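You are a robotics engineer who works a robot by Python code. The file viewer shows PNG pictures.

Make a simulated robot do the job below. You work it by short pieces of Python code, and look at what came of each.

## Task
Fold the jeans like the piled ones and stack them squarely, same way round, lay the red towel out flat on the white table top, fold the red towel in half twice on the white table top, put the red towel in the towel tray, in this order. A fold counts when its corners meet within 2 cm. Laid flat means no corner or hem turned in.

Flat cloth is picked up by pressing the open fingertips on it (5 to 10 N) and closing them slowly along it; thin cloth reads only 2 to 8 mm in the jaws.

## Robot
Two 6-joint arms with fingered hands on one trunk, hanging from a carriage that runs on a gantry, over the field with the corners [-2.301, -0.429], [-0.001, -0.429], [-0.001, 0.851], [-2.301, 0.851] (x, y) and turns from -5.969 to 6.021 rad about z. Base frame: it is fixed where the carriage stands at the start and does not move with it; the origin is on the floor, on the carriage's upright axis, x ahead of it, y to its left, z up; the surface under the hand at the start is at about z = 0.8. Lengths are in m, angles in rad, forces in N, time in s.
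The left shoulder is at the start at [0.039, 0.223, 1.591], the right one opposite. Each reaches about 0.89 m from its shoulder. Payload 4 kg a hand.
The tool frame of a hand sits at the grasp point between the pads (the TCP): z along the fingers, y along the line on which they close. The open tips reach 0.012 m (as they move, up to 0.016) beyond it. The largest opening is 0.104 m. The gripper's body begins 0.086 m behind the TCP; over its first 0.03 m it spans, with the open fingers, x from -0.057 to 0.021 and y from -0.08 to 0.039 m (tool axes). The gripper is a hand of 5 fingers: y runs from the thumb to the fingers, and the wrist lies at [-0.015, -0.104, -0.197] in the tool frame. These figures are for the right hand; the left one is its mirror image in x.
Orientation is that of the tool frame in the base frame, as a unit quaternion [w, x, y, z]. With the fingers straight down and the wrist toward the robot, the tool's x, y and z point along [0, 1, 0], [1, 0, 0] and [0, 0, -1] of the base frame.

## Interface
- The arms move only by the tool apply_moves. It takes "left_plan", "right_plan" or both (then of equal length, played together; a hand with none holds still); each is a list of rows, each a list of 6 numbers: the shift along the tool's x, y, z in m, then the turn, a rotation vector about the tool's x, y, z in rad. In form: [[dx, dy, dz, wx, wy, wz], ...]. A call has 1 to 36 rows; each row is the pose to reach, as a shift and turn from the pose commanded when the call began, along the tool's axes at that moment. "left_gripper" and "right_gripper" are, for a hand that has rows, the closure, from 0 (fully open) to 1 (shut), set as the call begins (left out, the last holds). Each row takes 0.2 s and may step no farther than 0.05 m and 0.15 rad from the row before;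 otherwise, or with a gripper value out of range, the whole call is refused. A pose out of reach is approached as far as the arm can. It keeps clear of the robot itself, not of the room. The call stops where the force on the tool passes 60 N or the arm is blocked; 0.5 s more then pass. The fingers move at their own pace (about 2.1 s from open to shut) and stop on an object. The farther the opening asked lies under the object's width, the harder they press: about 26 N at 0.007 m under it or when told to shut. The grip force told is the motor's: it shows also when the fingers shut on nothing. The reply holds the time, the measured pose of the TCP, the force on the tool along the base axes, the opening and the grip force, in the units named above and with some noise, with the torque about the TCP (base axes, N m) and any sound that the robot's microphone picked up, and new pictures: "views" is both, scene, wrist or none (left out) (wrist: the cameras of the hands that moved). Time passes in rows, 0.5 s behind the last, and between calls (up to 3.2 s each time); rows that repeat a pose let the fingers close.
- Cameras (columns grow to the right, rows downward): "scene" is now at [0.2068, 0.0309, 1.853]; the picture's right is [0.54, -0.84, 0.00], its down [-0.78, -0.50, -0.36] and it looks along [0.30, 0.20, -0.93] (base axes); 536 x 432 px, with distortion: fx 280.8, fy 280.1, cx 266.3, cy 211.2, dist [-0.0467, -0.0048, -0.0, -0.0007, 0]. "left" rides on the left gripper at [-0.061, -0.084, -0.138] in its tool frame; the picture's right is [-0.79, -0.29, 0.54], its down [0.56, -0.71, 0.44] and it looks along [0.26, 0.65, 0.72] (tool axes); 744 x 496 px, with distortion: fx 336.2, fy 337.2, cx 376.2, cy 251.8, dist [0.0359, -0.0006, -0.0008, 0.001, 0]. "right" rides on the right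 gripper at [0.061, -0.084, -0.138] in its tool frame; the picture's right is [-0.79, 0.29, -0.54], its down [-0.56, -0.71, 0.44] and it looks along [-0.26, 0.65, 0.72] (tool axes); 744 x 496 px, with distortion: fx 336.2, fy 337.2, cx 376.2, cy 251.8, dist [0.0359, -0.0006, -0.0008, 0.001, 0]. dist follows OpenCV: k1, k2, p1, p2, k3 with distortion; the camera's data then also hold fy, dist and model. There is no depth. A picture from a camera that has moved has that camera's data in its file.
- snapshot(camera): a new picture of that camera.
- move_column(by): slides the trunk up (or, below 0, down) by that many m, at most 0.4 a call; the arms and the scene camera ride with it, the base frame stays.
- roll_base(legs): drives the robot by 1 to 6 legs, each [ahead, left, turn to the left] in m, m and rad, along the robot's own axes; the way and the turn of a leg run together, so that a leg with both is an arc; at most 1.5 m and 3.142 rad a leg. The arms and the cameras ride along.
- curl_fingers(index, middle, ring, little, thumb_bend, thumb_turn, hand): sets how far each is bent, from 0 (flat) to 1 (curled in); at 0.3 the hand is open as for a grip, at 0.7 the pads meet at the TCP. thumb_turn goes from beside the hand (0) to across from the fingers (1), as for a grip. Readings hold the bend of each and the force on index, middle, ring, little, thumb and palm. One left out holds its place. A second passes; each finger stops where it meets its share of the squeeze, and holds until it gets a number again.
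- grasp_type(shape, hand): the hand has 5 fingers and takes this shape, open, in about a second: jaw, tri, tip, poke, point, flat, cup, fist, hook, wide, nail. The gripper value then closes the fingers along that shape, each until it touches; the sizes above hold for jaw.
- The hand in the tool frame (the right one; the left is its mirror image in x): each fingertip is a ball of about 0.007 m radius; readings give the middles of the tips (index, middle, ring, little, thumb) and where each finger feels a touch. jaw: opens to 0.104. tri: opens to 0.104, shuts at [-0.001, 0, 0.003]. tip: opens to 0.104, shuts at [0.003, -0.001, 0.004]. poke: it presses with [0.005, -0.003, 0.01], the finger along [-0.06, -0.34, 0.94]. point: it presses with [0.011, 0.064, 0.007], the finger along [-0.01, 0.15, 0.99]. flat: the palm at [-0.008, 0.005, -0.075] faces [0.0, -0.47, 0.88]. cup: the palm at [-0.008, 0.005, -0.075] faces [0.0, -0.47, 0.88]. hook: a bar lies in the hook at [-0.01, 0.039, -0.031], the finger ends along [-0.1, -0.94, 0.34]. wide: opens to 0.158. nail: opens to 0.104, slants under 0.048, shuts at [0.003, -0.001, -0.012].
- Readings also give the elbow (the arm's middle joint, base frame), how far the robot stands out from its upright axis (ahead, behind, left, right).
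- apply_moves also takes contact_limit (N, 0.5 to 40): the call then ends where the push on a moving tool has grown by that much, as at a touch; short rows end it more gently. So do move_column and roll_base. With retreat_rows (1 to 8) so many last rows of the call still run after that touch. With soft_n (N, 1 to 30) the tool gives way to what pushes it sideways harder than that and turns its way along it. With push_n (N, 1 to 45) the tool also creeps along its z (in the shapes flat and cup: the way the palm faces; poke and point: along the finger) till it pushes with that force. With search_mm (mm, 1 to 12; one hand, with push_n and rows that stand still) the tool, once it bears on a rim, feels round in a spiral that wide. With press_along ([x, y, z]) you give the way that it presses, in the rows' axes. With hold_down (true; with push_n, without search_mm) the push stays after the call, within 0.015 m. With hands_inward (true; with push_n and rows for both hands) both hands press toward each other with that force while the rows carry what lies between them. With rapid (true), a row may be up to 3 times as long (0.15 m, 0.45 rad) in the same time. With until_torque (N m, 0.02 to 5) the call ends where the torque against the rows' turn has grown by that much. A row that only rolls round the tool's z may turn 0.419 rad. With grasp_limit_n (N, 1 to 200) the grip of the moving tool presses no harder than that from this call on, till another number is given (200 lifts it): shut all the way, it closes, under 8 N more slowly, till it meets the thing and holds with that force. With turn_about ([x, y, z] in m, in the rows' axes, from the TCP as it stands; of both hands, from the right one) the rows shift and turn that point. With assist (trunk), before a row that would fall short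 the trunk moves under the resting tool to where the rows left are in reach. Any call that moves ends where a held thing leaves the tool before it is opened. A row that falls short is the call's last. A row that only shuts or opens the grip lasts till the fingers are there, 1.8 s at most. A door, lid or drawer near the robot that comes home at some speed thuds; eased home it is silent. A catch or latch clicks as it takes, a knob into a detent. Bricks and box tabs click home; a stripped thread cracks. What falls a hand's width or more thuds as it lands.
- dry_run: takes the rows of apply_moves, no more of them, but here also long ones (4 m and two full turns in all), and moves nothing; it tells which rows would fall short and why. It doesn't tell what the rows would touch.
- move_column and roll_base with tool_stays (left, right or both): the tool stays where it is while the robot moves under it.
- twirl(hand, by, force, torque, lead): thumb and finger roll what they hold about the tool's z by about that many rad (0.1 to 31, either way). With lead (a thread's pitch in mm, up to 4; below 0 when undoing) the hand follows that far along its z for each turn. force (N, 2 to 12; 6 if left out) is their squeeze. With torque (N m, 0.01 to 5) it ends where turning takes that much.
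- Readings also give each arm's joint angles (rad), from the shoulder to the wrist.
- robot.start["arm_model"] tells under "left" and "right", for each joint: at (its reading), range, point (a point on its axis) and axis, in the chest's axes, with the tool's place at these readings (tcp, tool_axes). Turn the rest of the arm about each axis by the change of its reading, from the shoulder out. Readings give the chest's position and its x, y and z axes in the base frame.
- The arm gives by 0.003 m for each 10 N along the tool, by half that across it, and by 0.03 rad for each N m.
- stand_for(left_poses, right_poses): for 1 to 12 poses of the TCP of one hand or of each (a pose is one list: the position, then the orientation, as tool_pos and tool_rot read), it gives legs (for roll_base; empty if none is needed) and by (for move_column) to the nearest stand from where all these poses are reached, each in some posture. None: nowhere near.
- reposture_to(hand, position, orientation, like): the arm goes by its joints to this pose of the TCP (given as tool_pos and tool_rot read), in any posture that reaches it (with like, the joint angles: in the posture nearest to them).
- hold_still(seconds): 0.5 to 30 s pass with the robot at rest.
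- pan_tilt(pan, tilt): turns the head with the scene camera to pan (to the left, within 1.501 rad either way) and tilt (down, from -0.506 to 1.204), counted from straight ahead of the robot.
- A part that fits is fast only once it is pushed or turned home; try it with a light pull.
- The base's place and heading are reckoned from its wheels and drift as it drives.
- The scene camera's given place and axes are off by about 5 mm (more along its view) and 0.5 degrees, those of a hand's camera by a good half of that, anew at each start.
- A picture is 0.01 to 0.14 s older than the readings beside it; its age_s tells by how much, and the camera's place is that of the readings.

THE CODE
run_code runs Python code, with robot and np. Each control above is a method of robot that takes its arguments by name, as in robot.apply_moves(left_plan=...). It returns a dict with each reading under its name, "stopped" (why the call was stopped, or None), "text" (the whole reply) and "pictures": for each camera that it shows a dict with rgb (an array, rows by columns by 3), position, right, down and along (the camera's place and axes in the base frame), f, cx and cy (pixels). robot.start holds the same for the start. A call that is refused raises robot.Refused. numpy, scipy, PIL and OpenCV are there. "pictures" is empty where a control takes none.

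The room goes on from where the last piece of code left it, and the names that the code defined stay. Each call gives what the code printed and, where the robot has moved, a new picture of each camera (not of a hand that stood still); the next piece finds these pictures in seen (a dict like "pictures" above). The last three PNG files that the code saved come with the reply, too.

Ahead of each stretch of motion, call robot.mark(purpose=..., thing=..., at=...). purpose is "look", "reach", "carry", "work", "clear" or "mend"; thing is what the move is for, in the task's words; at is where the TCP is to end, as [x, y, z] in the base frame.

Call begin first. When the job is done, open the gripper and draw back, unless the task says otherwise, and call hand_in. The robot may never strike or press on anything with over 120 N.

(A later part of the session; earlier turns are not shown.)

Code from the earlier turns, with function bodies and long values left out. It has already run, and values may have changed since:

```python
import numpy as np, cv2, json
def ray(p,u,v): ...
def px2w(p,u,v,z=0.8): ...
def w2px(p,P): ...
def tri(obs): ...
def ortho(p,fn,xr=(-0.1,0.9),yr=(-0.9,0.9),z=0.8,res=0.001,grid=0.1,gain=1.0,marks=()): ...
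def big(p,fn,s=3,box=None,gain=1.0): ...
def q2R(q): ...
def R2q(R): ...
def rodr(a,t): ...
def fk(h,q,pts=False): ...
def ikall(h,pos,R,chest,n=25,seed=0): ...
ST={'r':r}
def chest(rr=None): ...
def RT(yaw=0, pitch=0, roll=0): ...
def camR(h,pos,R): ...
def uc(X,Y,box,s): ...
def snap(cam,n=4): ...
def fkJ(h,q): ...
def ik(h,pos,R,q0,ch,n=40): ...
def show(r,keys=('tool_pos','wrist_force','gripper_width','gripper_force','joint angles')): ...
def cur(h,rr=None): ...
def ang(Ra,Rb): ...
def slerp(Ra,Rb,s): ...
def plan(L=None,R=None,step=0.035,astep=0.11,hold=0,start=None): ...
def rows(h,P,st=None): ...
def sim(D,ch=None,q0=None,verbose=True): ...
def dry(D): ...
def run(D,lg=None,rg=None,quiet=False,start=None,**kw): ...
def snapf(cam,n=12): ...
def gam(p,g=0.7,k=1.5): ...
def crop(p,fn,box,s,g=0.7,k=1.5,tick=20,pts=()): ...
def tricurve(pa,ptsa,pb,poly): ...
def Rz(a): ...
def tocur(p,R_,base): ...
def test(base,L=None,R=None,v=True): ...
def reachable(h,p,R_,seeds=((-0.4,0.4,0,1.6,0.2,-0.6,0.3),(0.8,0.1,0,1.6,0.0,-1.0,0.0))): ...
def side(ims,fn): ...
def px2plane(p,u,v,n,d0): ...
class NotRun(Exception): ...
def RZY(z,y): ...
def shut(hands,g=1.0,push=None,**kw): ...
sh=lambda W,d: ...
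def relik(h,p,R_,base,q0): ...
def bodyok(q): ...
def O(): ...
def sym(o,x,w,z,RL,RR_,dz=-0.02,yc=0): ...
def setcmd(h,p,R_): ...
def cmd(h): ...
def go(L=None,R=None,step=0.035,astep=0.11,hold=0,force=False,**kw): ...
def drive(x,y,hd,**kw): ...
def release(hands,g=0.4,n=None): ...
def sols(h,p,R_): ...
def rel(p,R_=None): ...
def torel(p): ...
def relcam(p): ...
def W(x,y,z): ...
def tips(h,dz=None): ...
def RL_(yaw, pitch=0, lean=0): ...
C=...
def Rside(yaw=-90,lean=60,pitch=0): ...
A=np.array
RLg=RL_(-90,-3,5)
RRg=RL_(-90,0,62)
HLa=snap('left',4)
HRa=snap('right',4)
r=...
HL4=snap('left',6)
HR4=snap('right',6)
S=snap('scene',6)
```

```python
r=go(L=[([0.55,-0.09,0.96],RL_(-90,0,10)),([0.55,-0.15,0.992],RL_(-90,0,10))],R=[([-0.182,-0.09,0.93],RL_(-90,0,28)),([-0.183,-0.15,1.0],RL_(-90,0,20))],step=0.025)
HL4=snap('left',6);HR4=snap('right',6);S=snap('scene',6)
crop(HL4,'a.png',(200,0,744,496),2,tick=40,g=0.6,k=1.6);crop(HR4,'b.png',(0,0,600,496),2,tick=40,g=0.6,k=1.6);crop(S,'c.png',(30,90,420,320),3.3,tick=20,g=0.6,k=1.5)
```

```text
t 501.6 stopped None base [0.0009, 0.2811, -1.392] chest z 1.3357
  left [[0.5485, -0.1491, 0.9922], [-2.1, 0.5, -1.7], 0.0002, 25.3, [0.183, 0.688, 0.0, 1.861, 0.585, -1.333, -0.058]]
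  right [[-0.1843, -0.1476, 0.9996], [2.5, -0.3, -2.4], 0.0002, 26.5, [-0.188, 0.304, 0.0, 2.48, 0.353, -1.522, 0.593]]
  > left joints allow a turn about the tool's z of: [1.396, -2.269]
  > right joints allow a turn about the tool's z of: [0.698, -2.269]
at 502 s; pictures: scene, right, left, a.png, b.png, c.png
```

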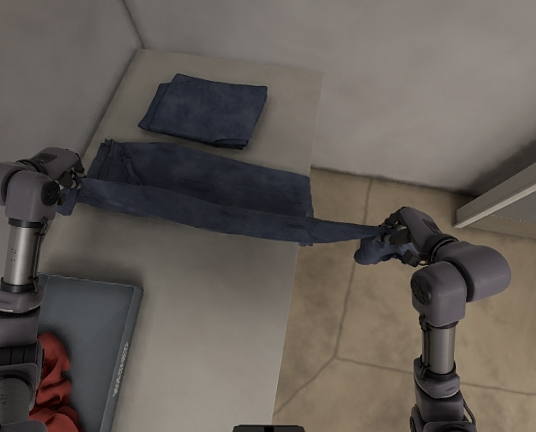

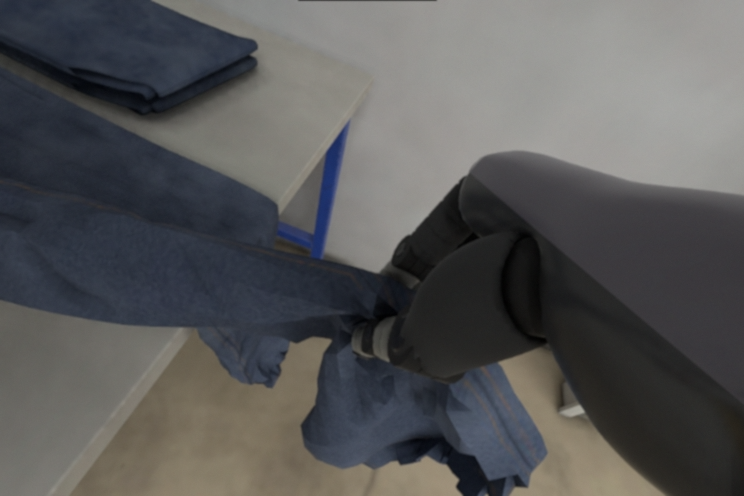

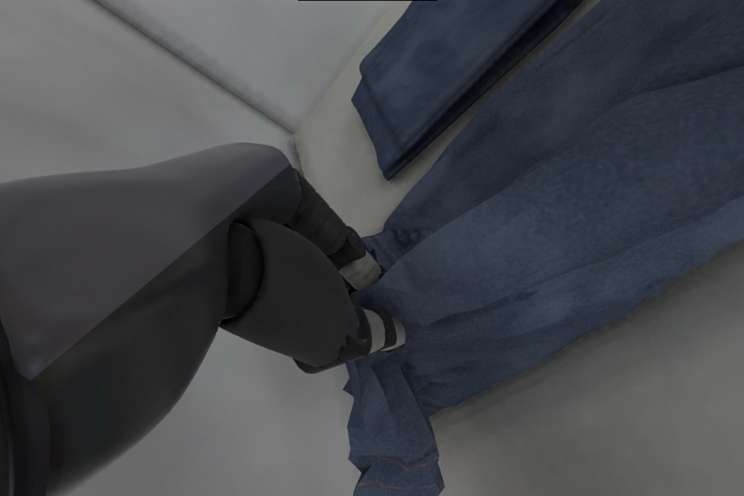

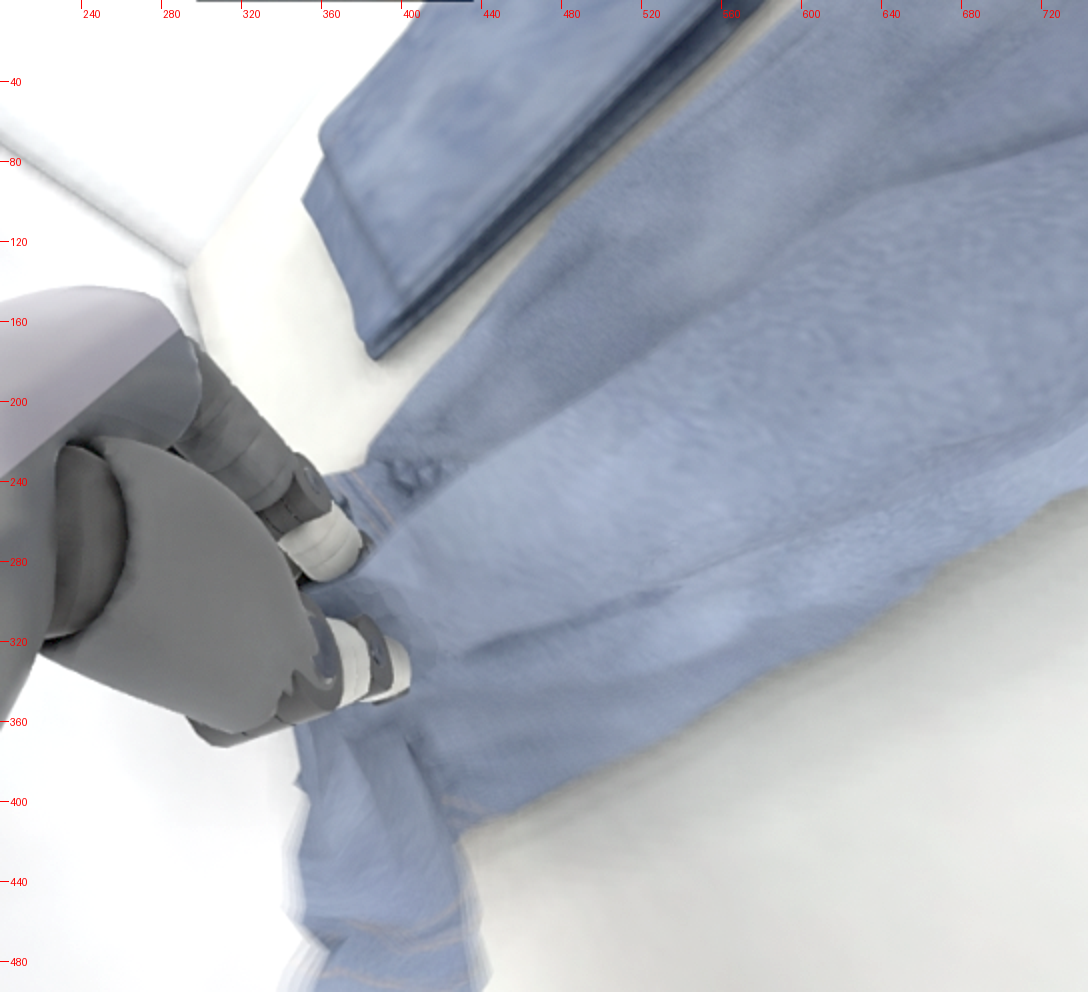

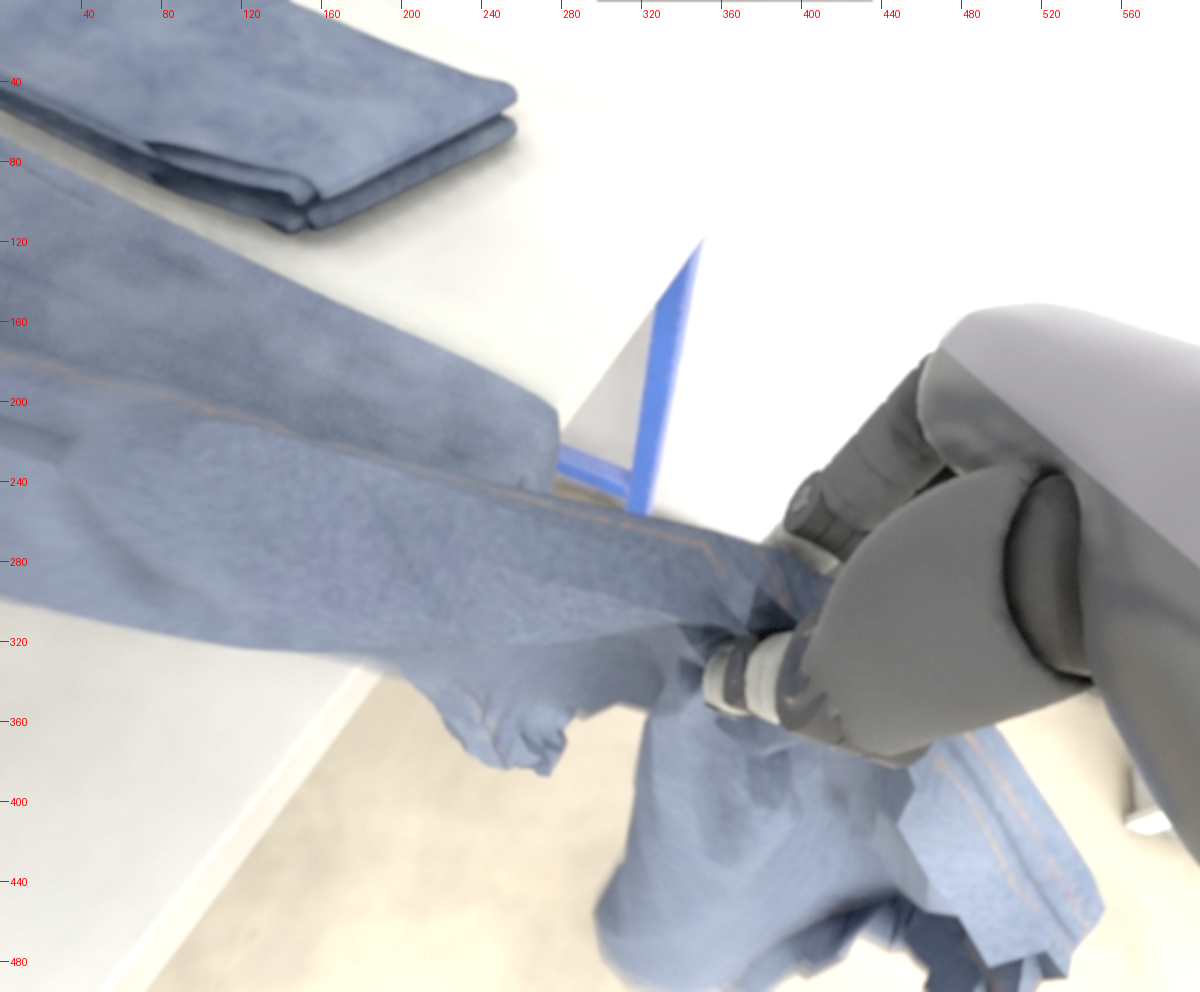

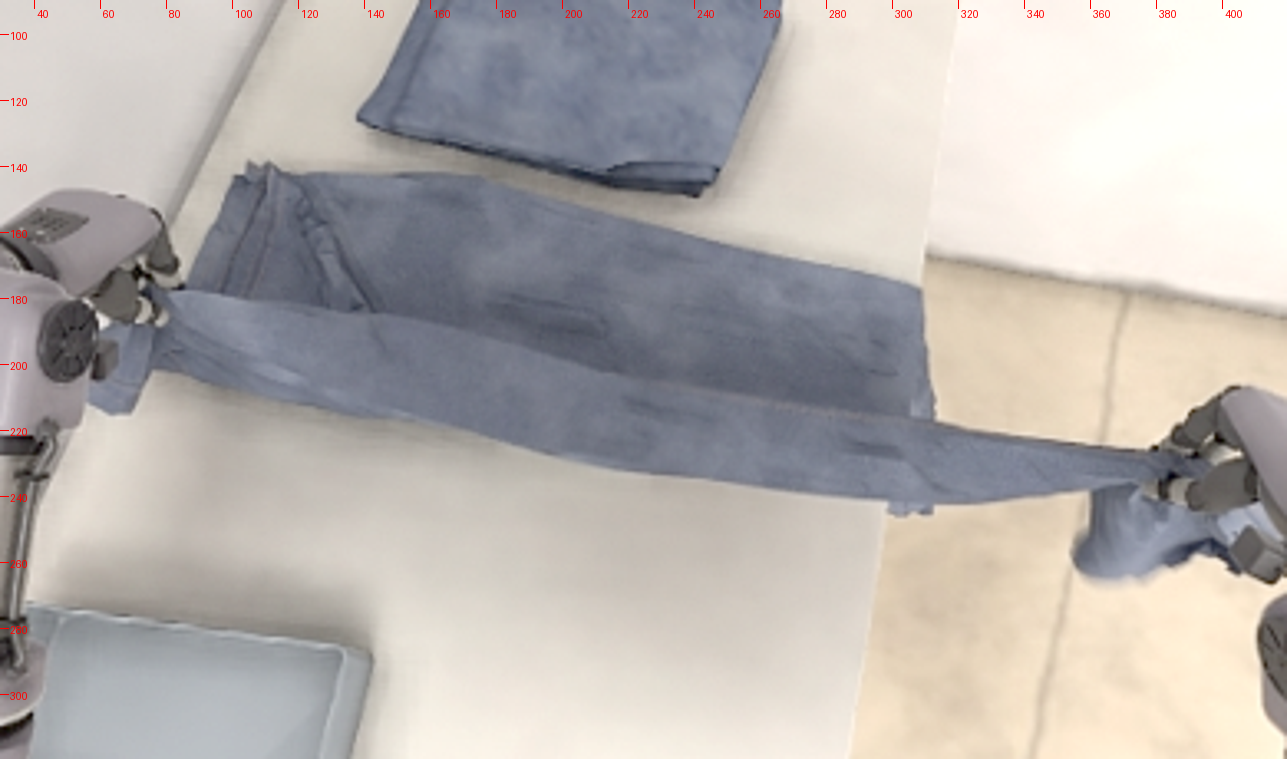

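```python
Lq=[(A([0.55,-0.315,0.965]),RL_(-90,0,12)),(A([0.55,-0.35,0.905]),RL_(-90,-5,15)),(A([0.55,-0.368,0.852]),RL_(-90,-10,18))]
Rq=[(A([-0.183,-0.305,0.985]),RL_(-90,0,20)),(A([-0.183,-0.33,0.90]),RL_(-90,-8,20)),(A([-0.18,-0.338,0.825]),RL_(-90,-14,22))]
if test((0.0,0.19,-1.392,1.3357),Lq,Rq):
    r=go(L=[([0.55,-0.19,0.995],RL_(-90,0,11)),([0.55,-0.225,0.965],RL_(-90,0,12))],R=[([-0.183,-0.19,1.025],RL_(-90,0,20)),([-0.183,-0.215,0.985],RL_(-90,0,20))],step=0.02,quiet=True)
    r=drive(-0.002,0.19,-1.392); show(r)
    r=go(L=Lq[1:],R=Rq[1:],step=0.02)
    HL4=snap('left',6);HR4=snap('right',6);S=snap('scene',8)
    crop(HL4,'a.png',(200,0,744,496),2,tick=40,g=0.6,k=1.6);crop(HR4,'b.png',(0,0,600,496),2,tick=40,g=0.6,k=1.6)
    ortho(gam(S,0.6,1.5),'c.png',(-0.35,0.76),(-0.55,0.0),z=0.82,res=0.0009,grid=0.05)
```

```text
sim left n 5 maxdq 0.26 end [ 0.68  0.21  0.    0.84  0.02 -0.99 -0.35] min|q5| 0.99 bad []
 sim right n 5 maxdq 0.19 end [ 0.1   0.21  0.    1.67  0.49 -1.3   0.27] min|q5| 1.30 bad []
   every row is in reach
t 507.9 stopped None base [-0.0077, 0.1924, -1.394] chest z 1.3349
  left [[0.5454, -0.3136, 0.9636], [-0.9, 0.1, -0.6], 0.0002, 26.4, [0.426, 0.428, 0.0, 1.541, 0.365, -1.306, -0.271]]
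  right [[-0.1882, -0.3021, 0.9851], [1.8, 0.0, -1.8], 0.0002, 26.1, [-0.01, 0.262, 0.0, 2.258, 0.356, -1.499, 0.51]]
t 510.3 stopped None base [-0.0077, 0.1921, -1.394] chest z 1.3353
  left [[0.549, -0.3662, 0.8534], [-0.3, 0.7, 0.0], 0.0002, 26.2, [0.702, 0.215, 0.0, 0.801, 0.019, -0.979, -0.361]]
  right [[-0.1818, -0.3375, 0.827], [0.1, 0.5, -1.1], 0.0002, 25.8, [0.115, 0.199, 0.0, 1.665, 0.478, -1.297, 0.265]]
  > left joints allow a turn about the tool's z of: [0.349, -1.222]
  > right joints allow a turn about the tool's z of: [1.92, -1.745]
at 511 s; pictures: scene, right, left, a.png, b.png, c.png
```

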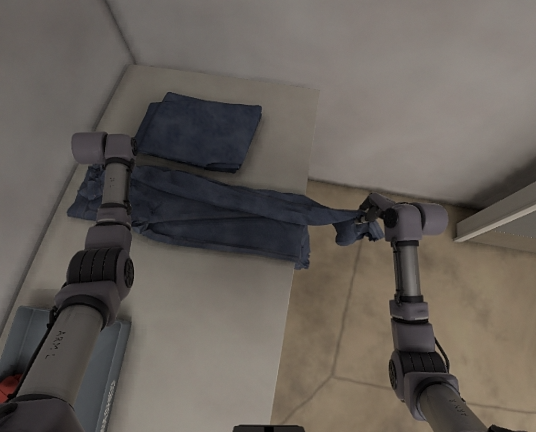

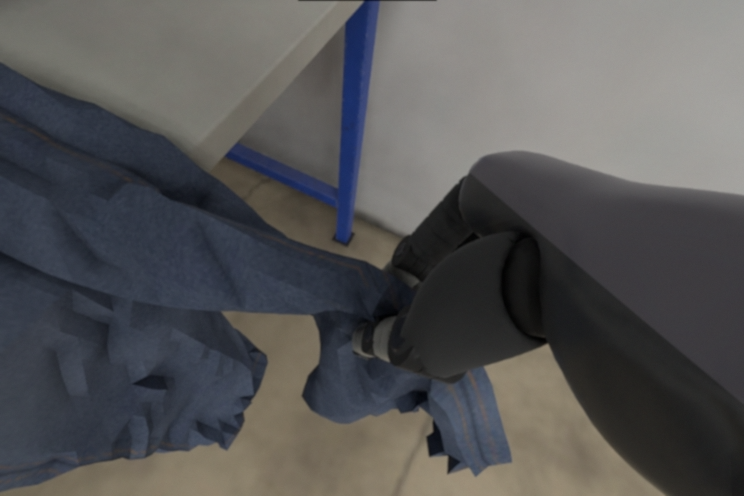

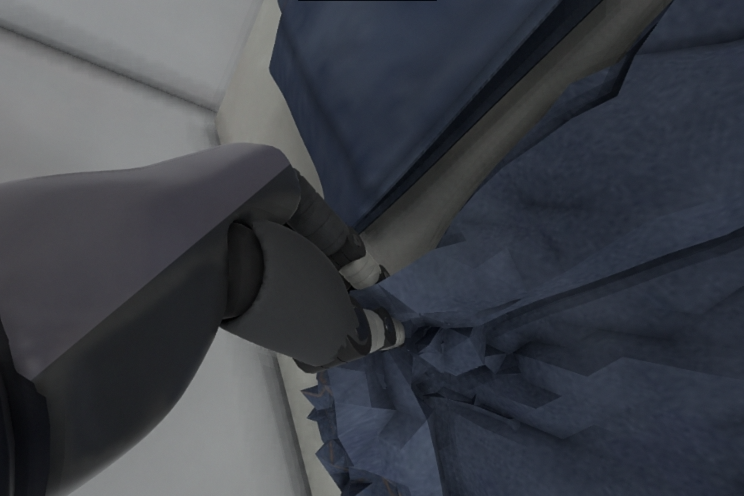

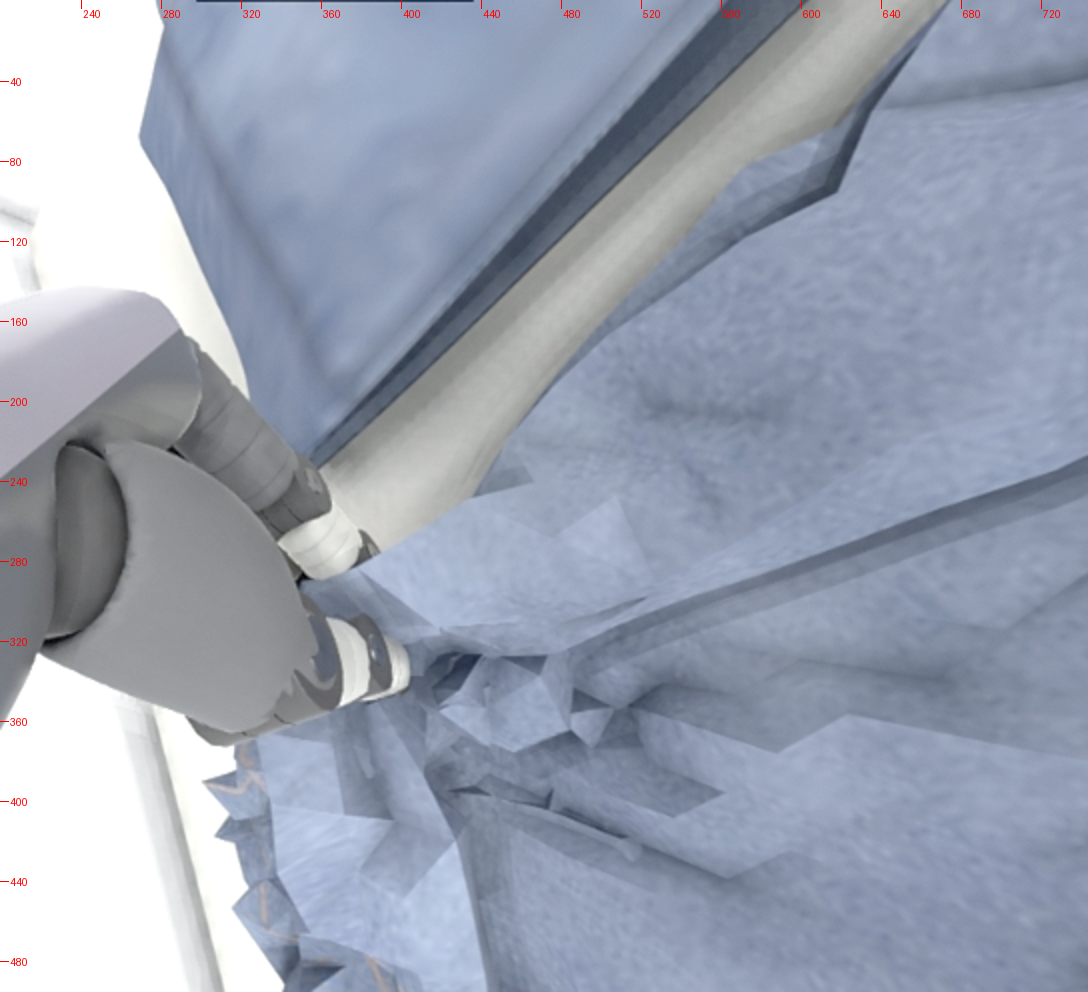

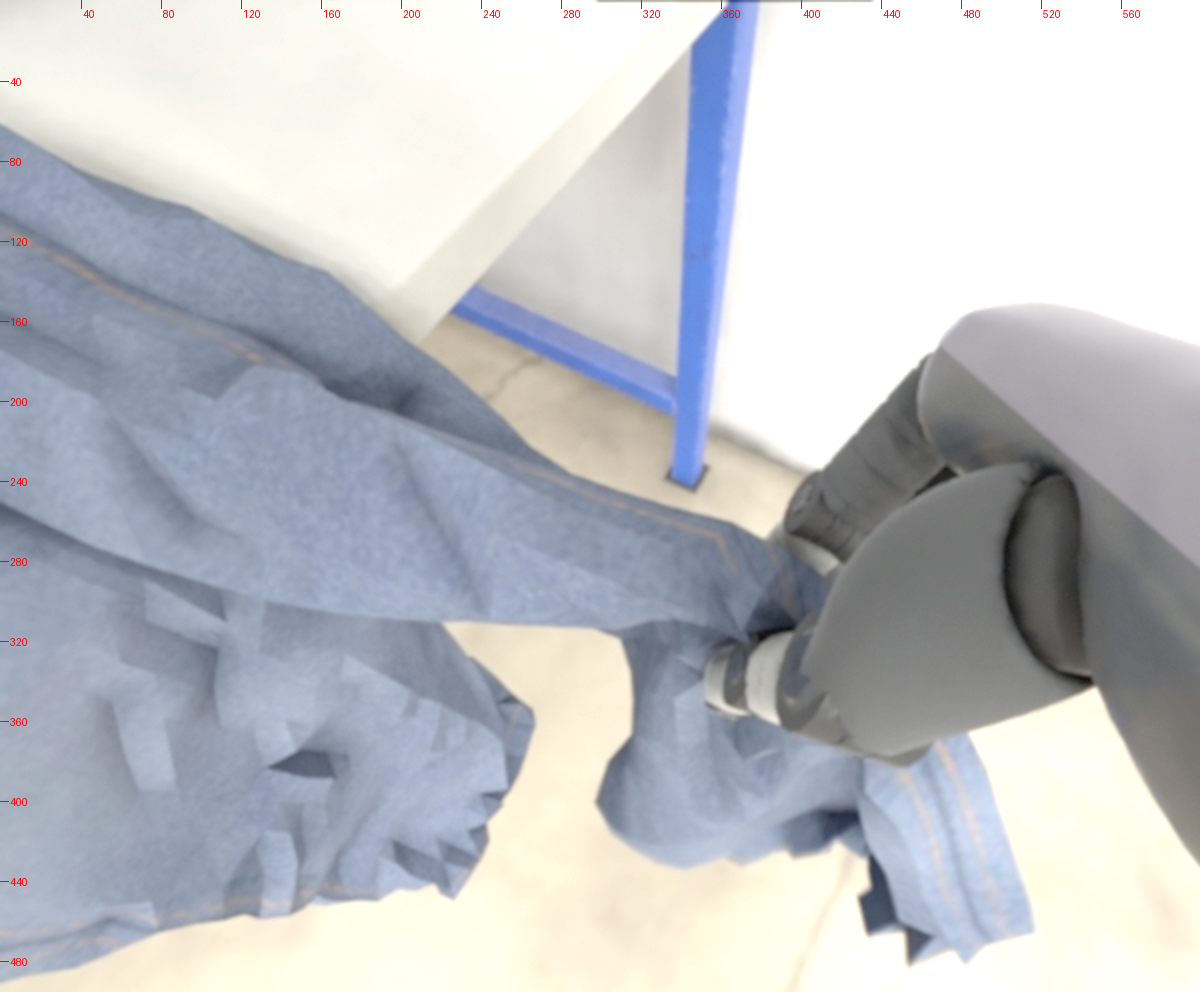

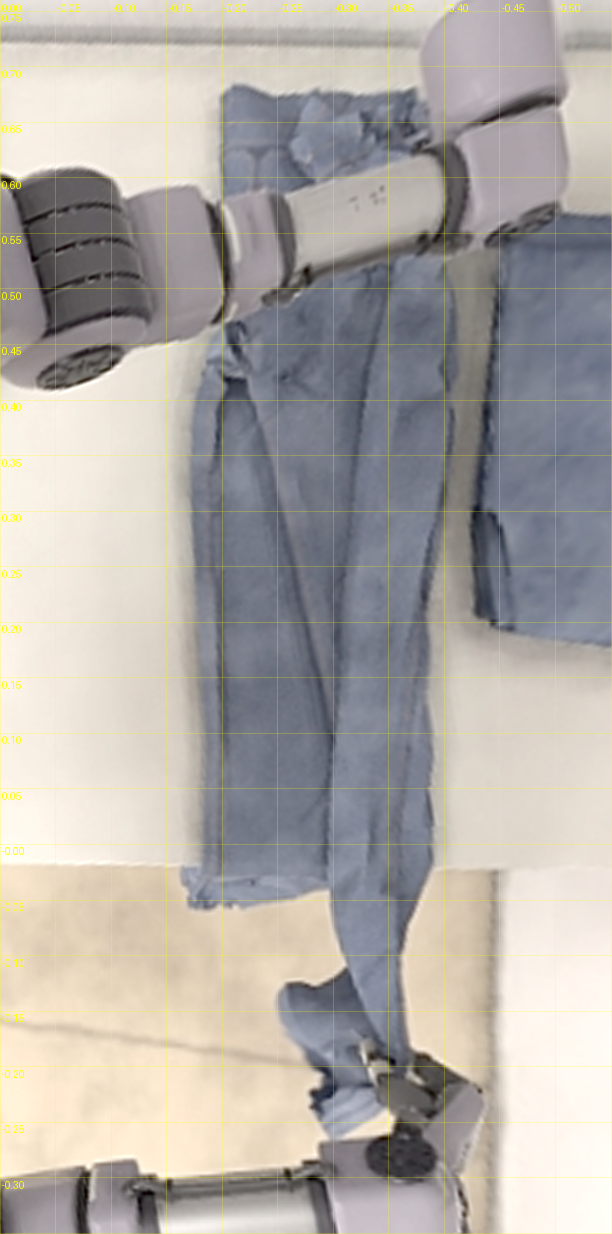

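```python
robot.mark(purpose='mend',thing='jeans: left leg lies bunched',at=[-0.175,-0.16,0.92])
r=go(L=[([0.55,-0.31,0.955],RL_(-90,-3,14)),([0.55,-0.21,0.98],RL_(-90,0,12)),([0.55,-0.20,0.945],RL_(-90,0,12))],
     R=[([-0.183,-0.28,0.96],RL_(-90,-18,20)),([-0.18,-0.15,0.975],RL_(-90,-28,15)),([-0.172,-0.15,0.915],RL_(-90,-22,15))],step=0.025)
HL4=snap('left',6);HR4=snap('right',6);S=snap('scene',8)
crop(HL4,'a.png',(200,0,744,496),2,tick=40,g=0.6,k=1.6);crop(HR4,'b.png',(0,0,600,496),2,tick=40,g=0.6,k=1.6)
ortho(gam(S,0.6,1.5),'c.png',(-0.35,0.76),(-0.55,0.0),z=0.82,res=0.0009,grid=0.05)
```

```text
sim left n 14 maxdq 0.17 end [-0.03  0.76  0.    1.91  0.55 -1.14  0.01] min|q5| 1.05 bad []
 sim right n 14 maxdq 0.12 end [-0.24  0.06  0.    2.38  0.26 -1.82  0.34] min|q5| 1.38 bad [(10, 0.023), (11, 0.017)]
Traceback (most recent call last):
  File "code128", line 3, in <module>
    r=go(L=[([0.55,-0.31,0.955],RL_(-90,-3,14)),([0.55,-0.21,0.98],RL_(-90,0,12)),([0.55,-0.20,0.945],RL_(-90,0,12))],
  File "code79", line 15, in go
    sim(D); raise NotRun(d.split('\n')[0][:500])
            ^^^^^^^^^^^^^^^^^^^^^^^^^^^^^^^^^^^^
NotRun: right hand would fall short: row 11, 12 (row 11: joint 5 at its end (1 is at the shoulder); short by 0.021 m and 0.035 rad; another posture of the arm reaches the last pose; with assist the robot looks for a place from which the rows are in reach)
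at 511 s; pictures: scene
```

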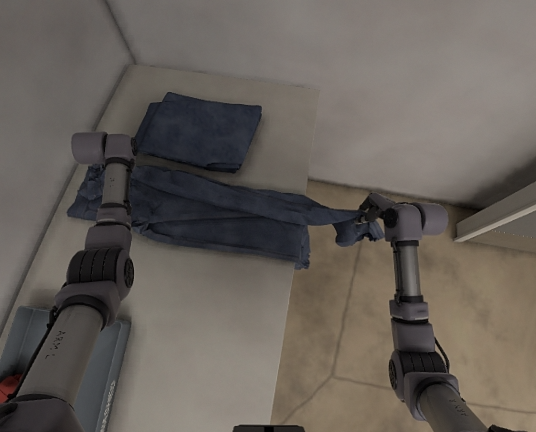

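```python
r=go(L=[([0.55,-0.31,0.955],RL_(-90,-3,14)),([0.55,-0.21,0.98],RL_(-90,0,12)),([0.55,-0.20,0.945],RL_(-90,0,12))],
     R=[([-0.183,-0.28,0.955],RL_(-90,-14,20)),([-0.18,-0.16,0.96],RL_(-90,-16,15)),([-0.172,-0.15,0.905],RL_(-90,-16,15))],step=0.025)
HL4=snap('left',6);HR4=snap('right',6);S=snap('scene',8)
crop(HL4,'a.png',(200,0,744,496),2,tick=40,g=0.6,k=1.6);crop(HR4,'b.png',(0,0,600,496),2,tick=40,g=0.6,k=1.6)
ortho(gam(S,0.6,1.5),'c.png',(-0.35,0.76),(-0.55,0.0),z=0.82,res=0.0009,grid=0.05)
```

```text
t 516.3 stopped None base [-0.0077, 0.1921, -1.394] chest z 1.3353
  left [[0.5488, -0.1993, 0.9456], [-1.7, -0.1, -0.4], 0.0002, 26.0, [-0.024, 0.747, 0.0, 1.906, 0.545, -1.164, 0.003]]
  right [[-0.1741, -0.1497, 0.9065], [0.0, 0.4, -1.6], 0.0002, 26.3, [-0.326, 0.024, 0.0, 2.403, 0.197, -1.658, 0.297]]
  > left joints allow a turn about the tool's z of: [1.571, -2.269]
  > right joints allow a turn about the tool's z of: [0.175, -2.094]
at 517 s; pictures: scene, right, left, a.png, b.png, c.png
```

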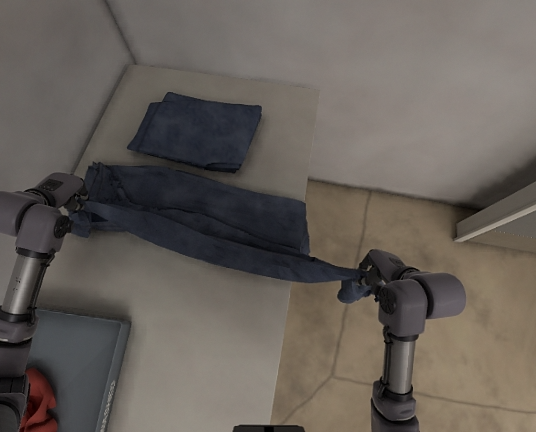

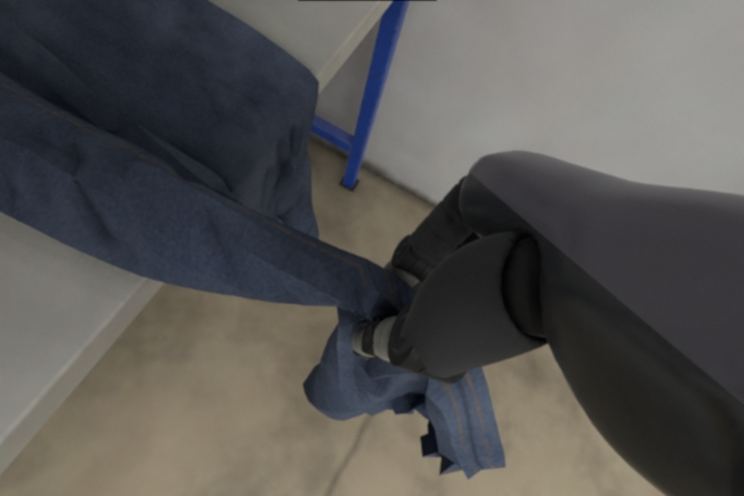

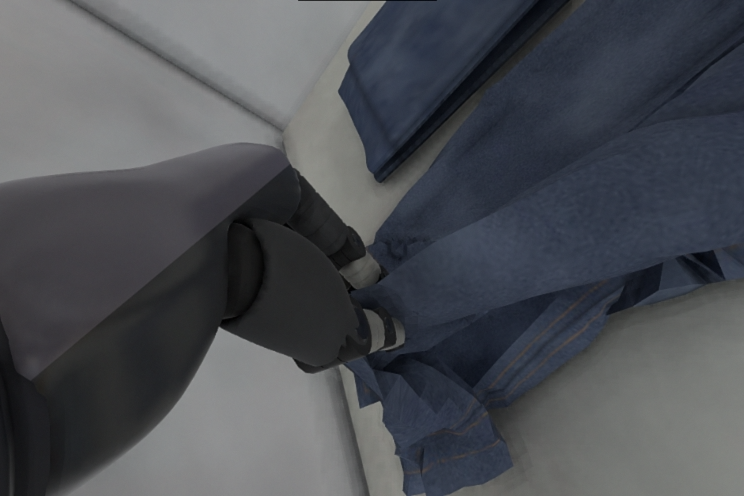

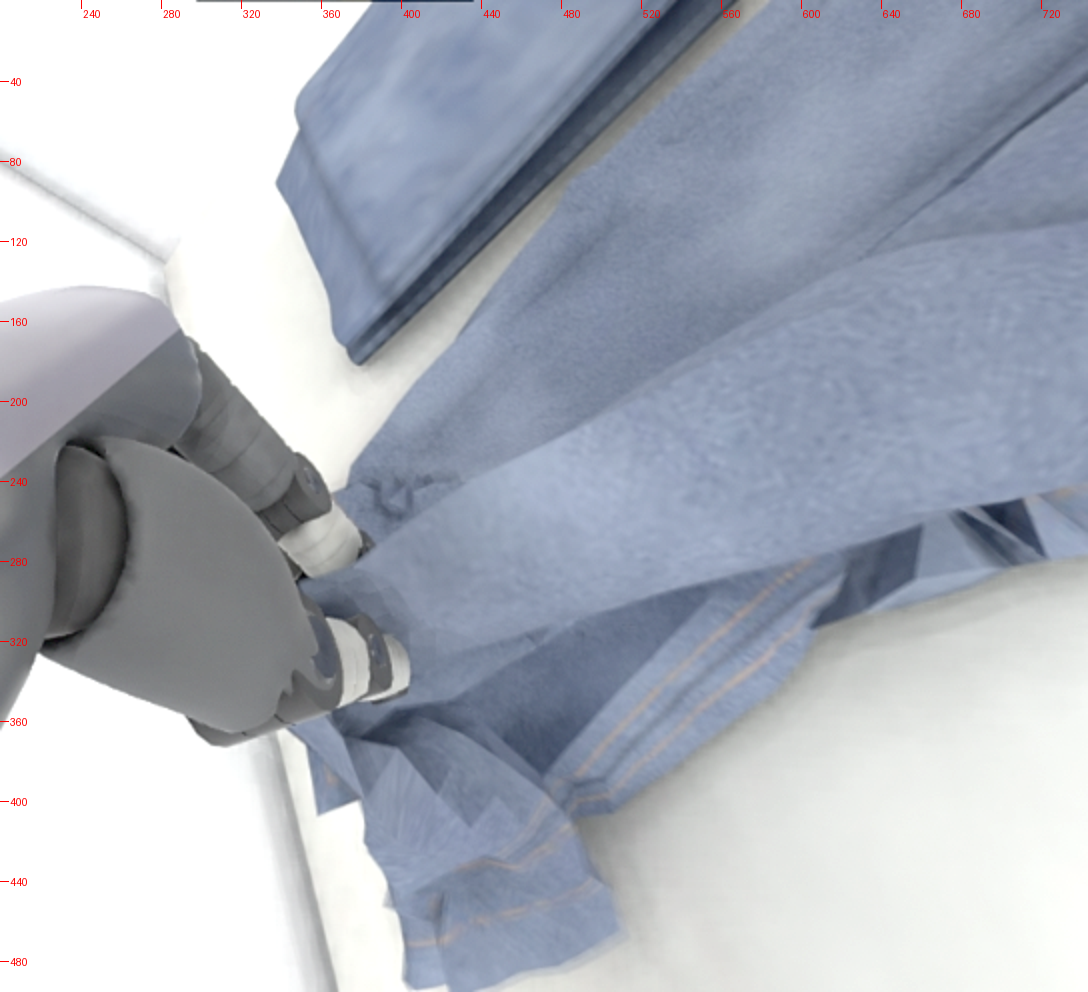

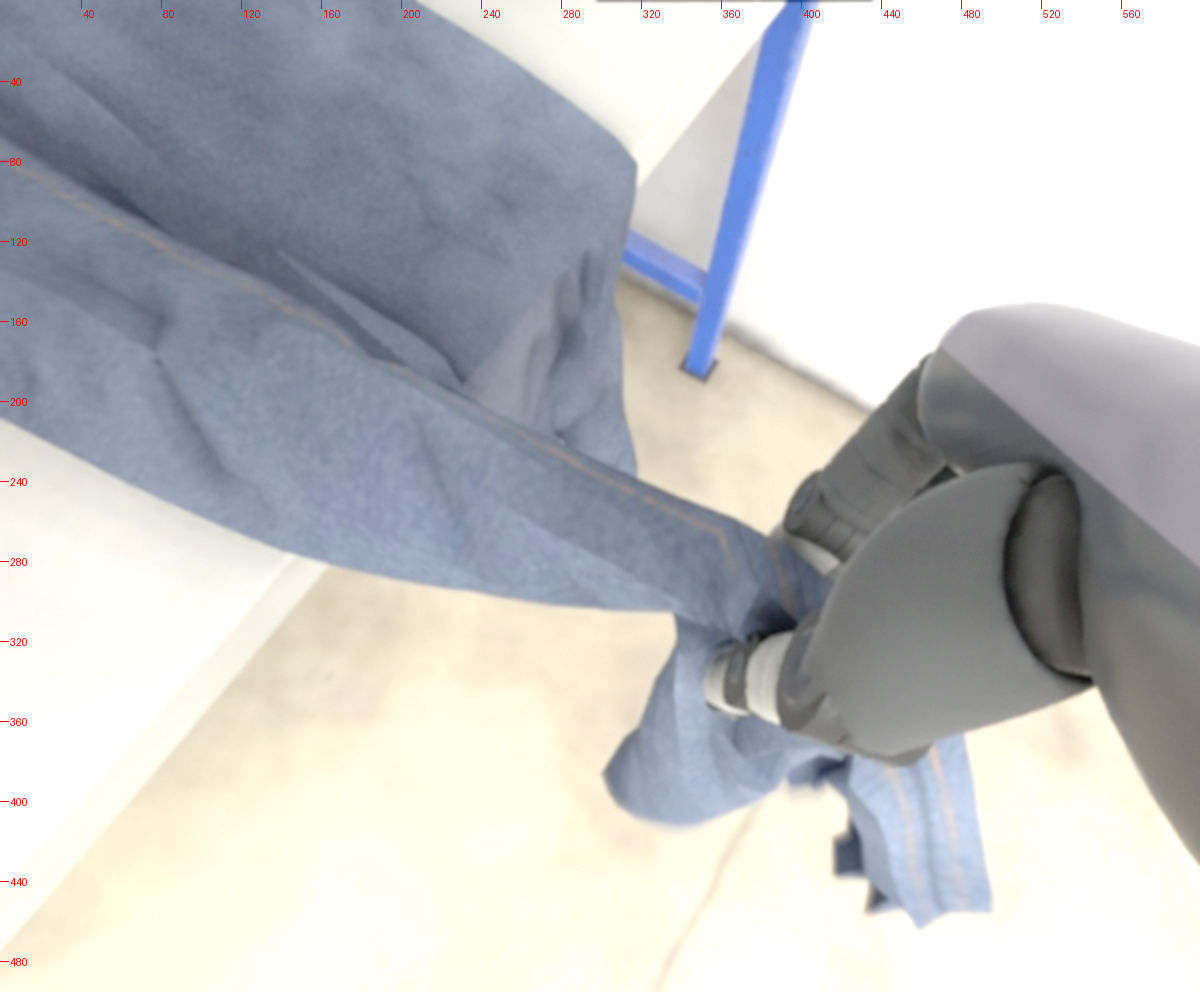

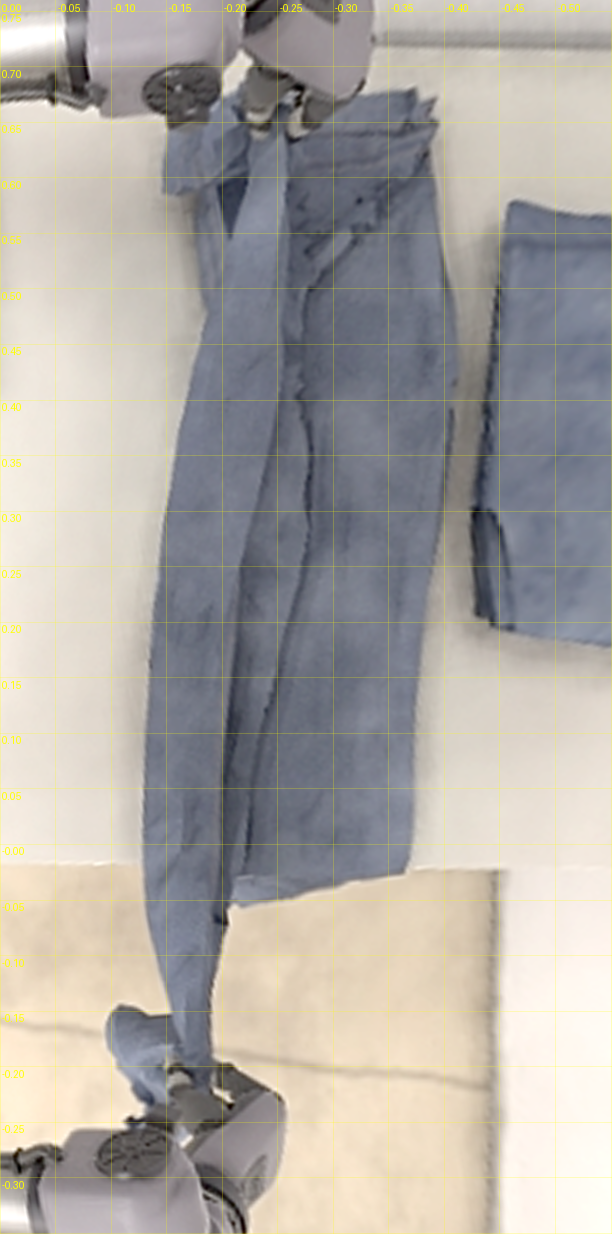

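```python
r=go(L=[([0.55,-0.235,1.0],RL_(-90,0,12))],R=[([-0.186,-0.225,1.02],RL_(-90,-8,18))],step=0.025,quiet=True)
r=drive(-0.005,0.285,-1.394); show(r)
r=go(L=[([0.55,-0.165,0.975],RL_(-90,0,12)),([0.55,-0.215,0.935],RL_(-90,0,12))],R=[([-0.178,-0.15,0.945],RL_(-90,-10,18)),([-0.174,-0.205,0.885],RL_(-90,-14,18))],step=0.018)
HL4=snap('left',6);HR4=snap('right',6);S=snap('scene',8)
crop(HL4,'a.png',(200,0,744,496),2,tick=40,g=0.6,k=1.6);crop(HR4,'b.png',(0,0,600,496),2,tick=40,g=0.6,k=1.6)
ortho(gam(S,0.6,1.5),'c.png',(-0.35,0.76),(-0.55,0.0),z=0.82,res=0.0009,grid=0.05)
```

```text
t 521.8 stopped None base [-0.0044, 0.2893, -1.398] chest z 1.3363
  left [[0.5516, -0.1402, 1.0019], [-2.2, -0.2, -2.3], 0.0002, 25.4, [0.176, 0.698, 0.0, 1.892, 0.557, -1.353, -0.047]]
  right [[-0.1837, -0.1315, 1.0214], [1.0, -0.3, -1.0], 0.0002, 26.0, [-0.054, 0.314, 0.0, 2.508, 0.449, -1.81, 0.618]]
t 524.2 stopped None base [-0.0044, 0.2897, -1.398] chest z 1.3363
  left [[0.5492, -0.2154, 0.934], [-0.6, 0.6, -0.6], 0.0002, 25.6, [0.389, 0.417, 0.0, 1.499, 0.354, -1.232, -0.279]]
  right [[-0.1735, -0.2051, 0.8848], [0.5, -0.1, -0.6], 0.0002, 25.6, [0.051, 0.159, 0.0, 1.948, 0.356, -1.527, 0.339]]
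  > left joints allow a turn about the tool's z of: [1.396, -2.443]
  > right joints allow a turn about the tool's z of: [1.396, -1.92]
at 525 s; pictures: scene, right, left, a.png, b.png, c.png
```

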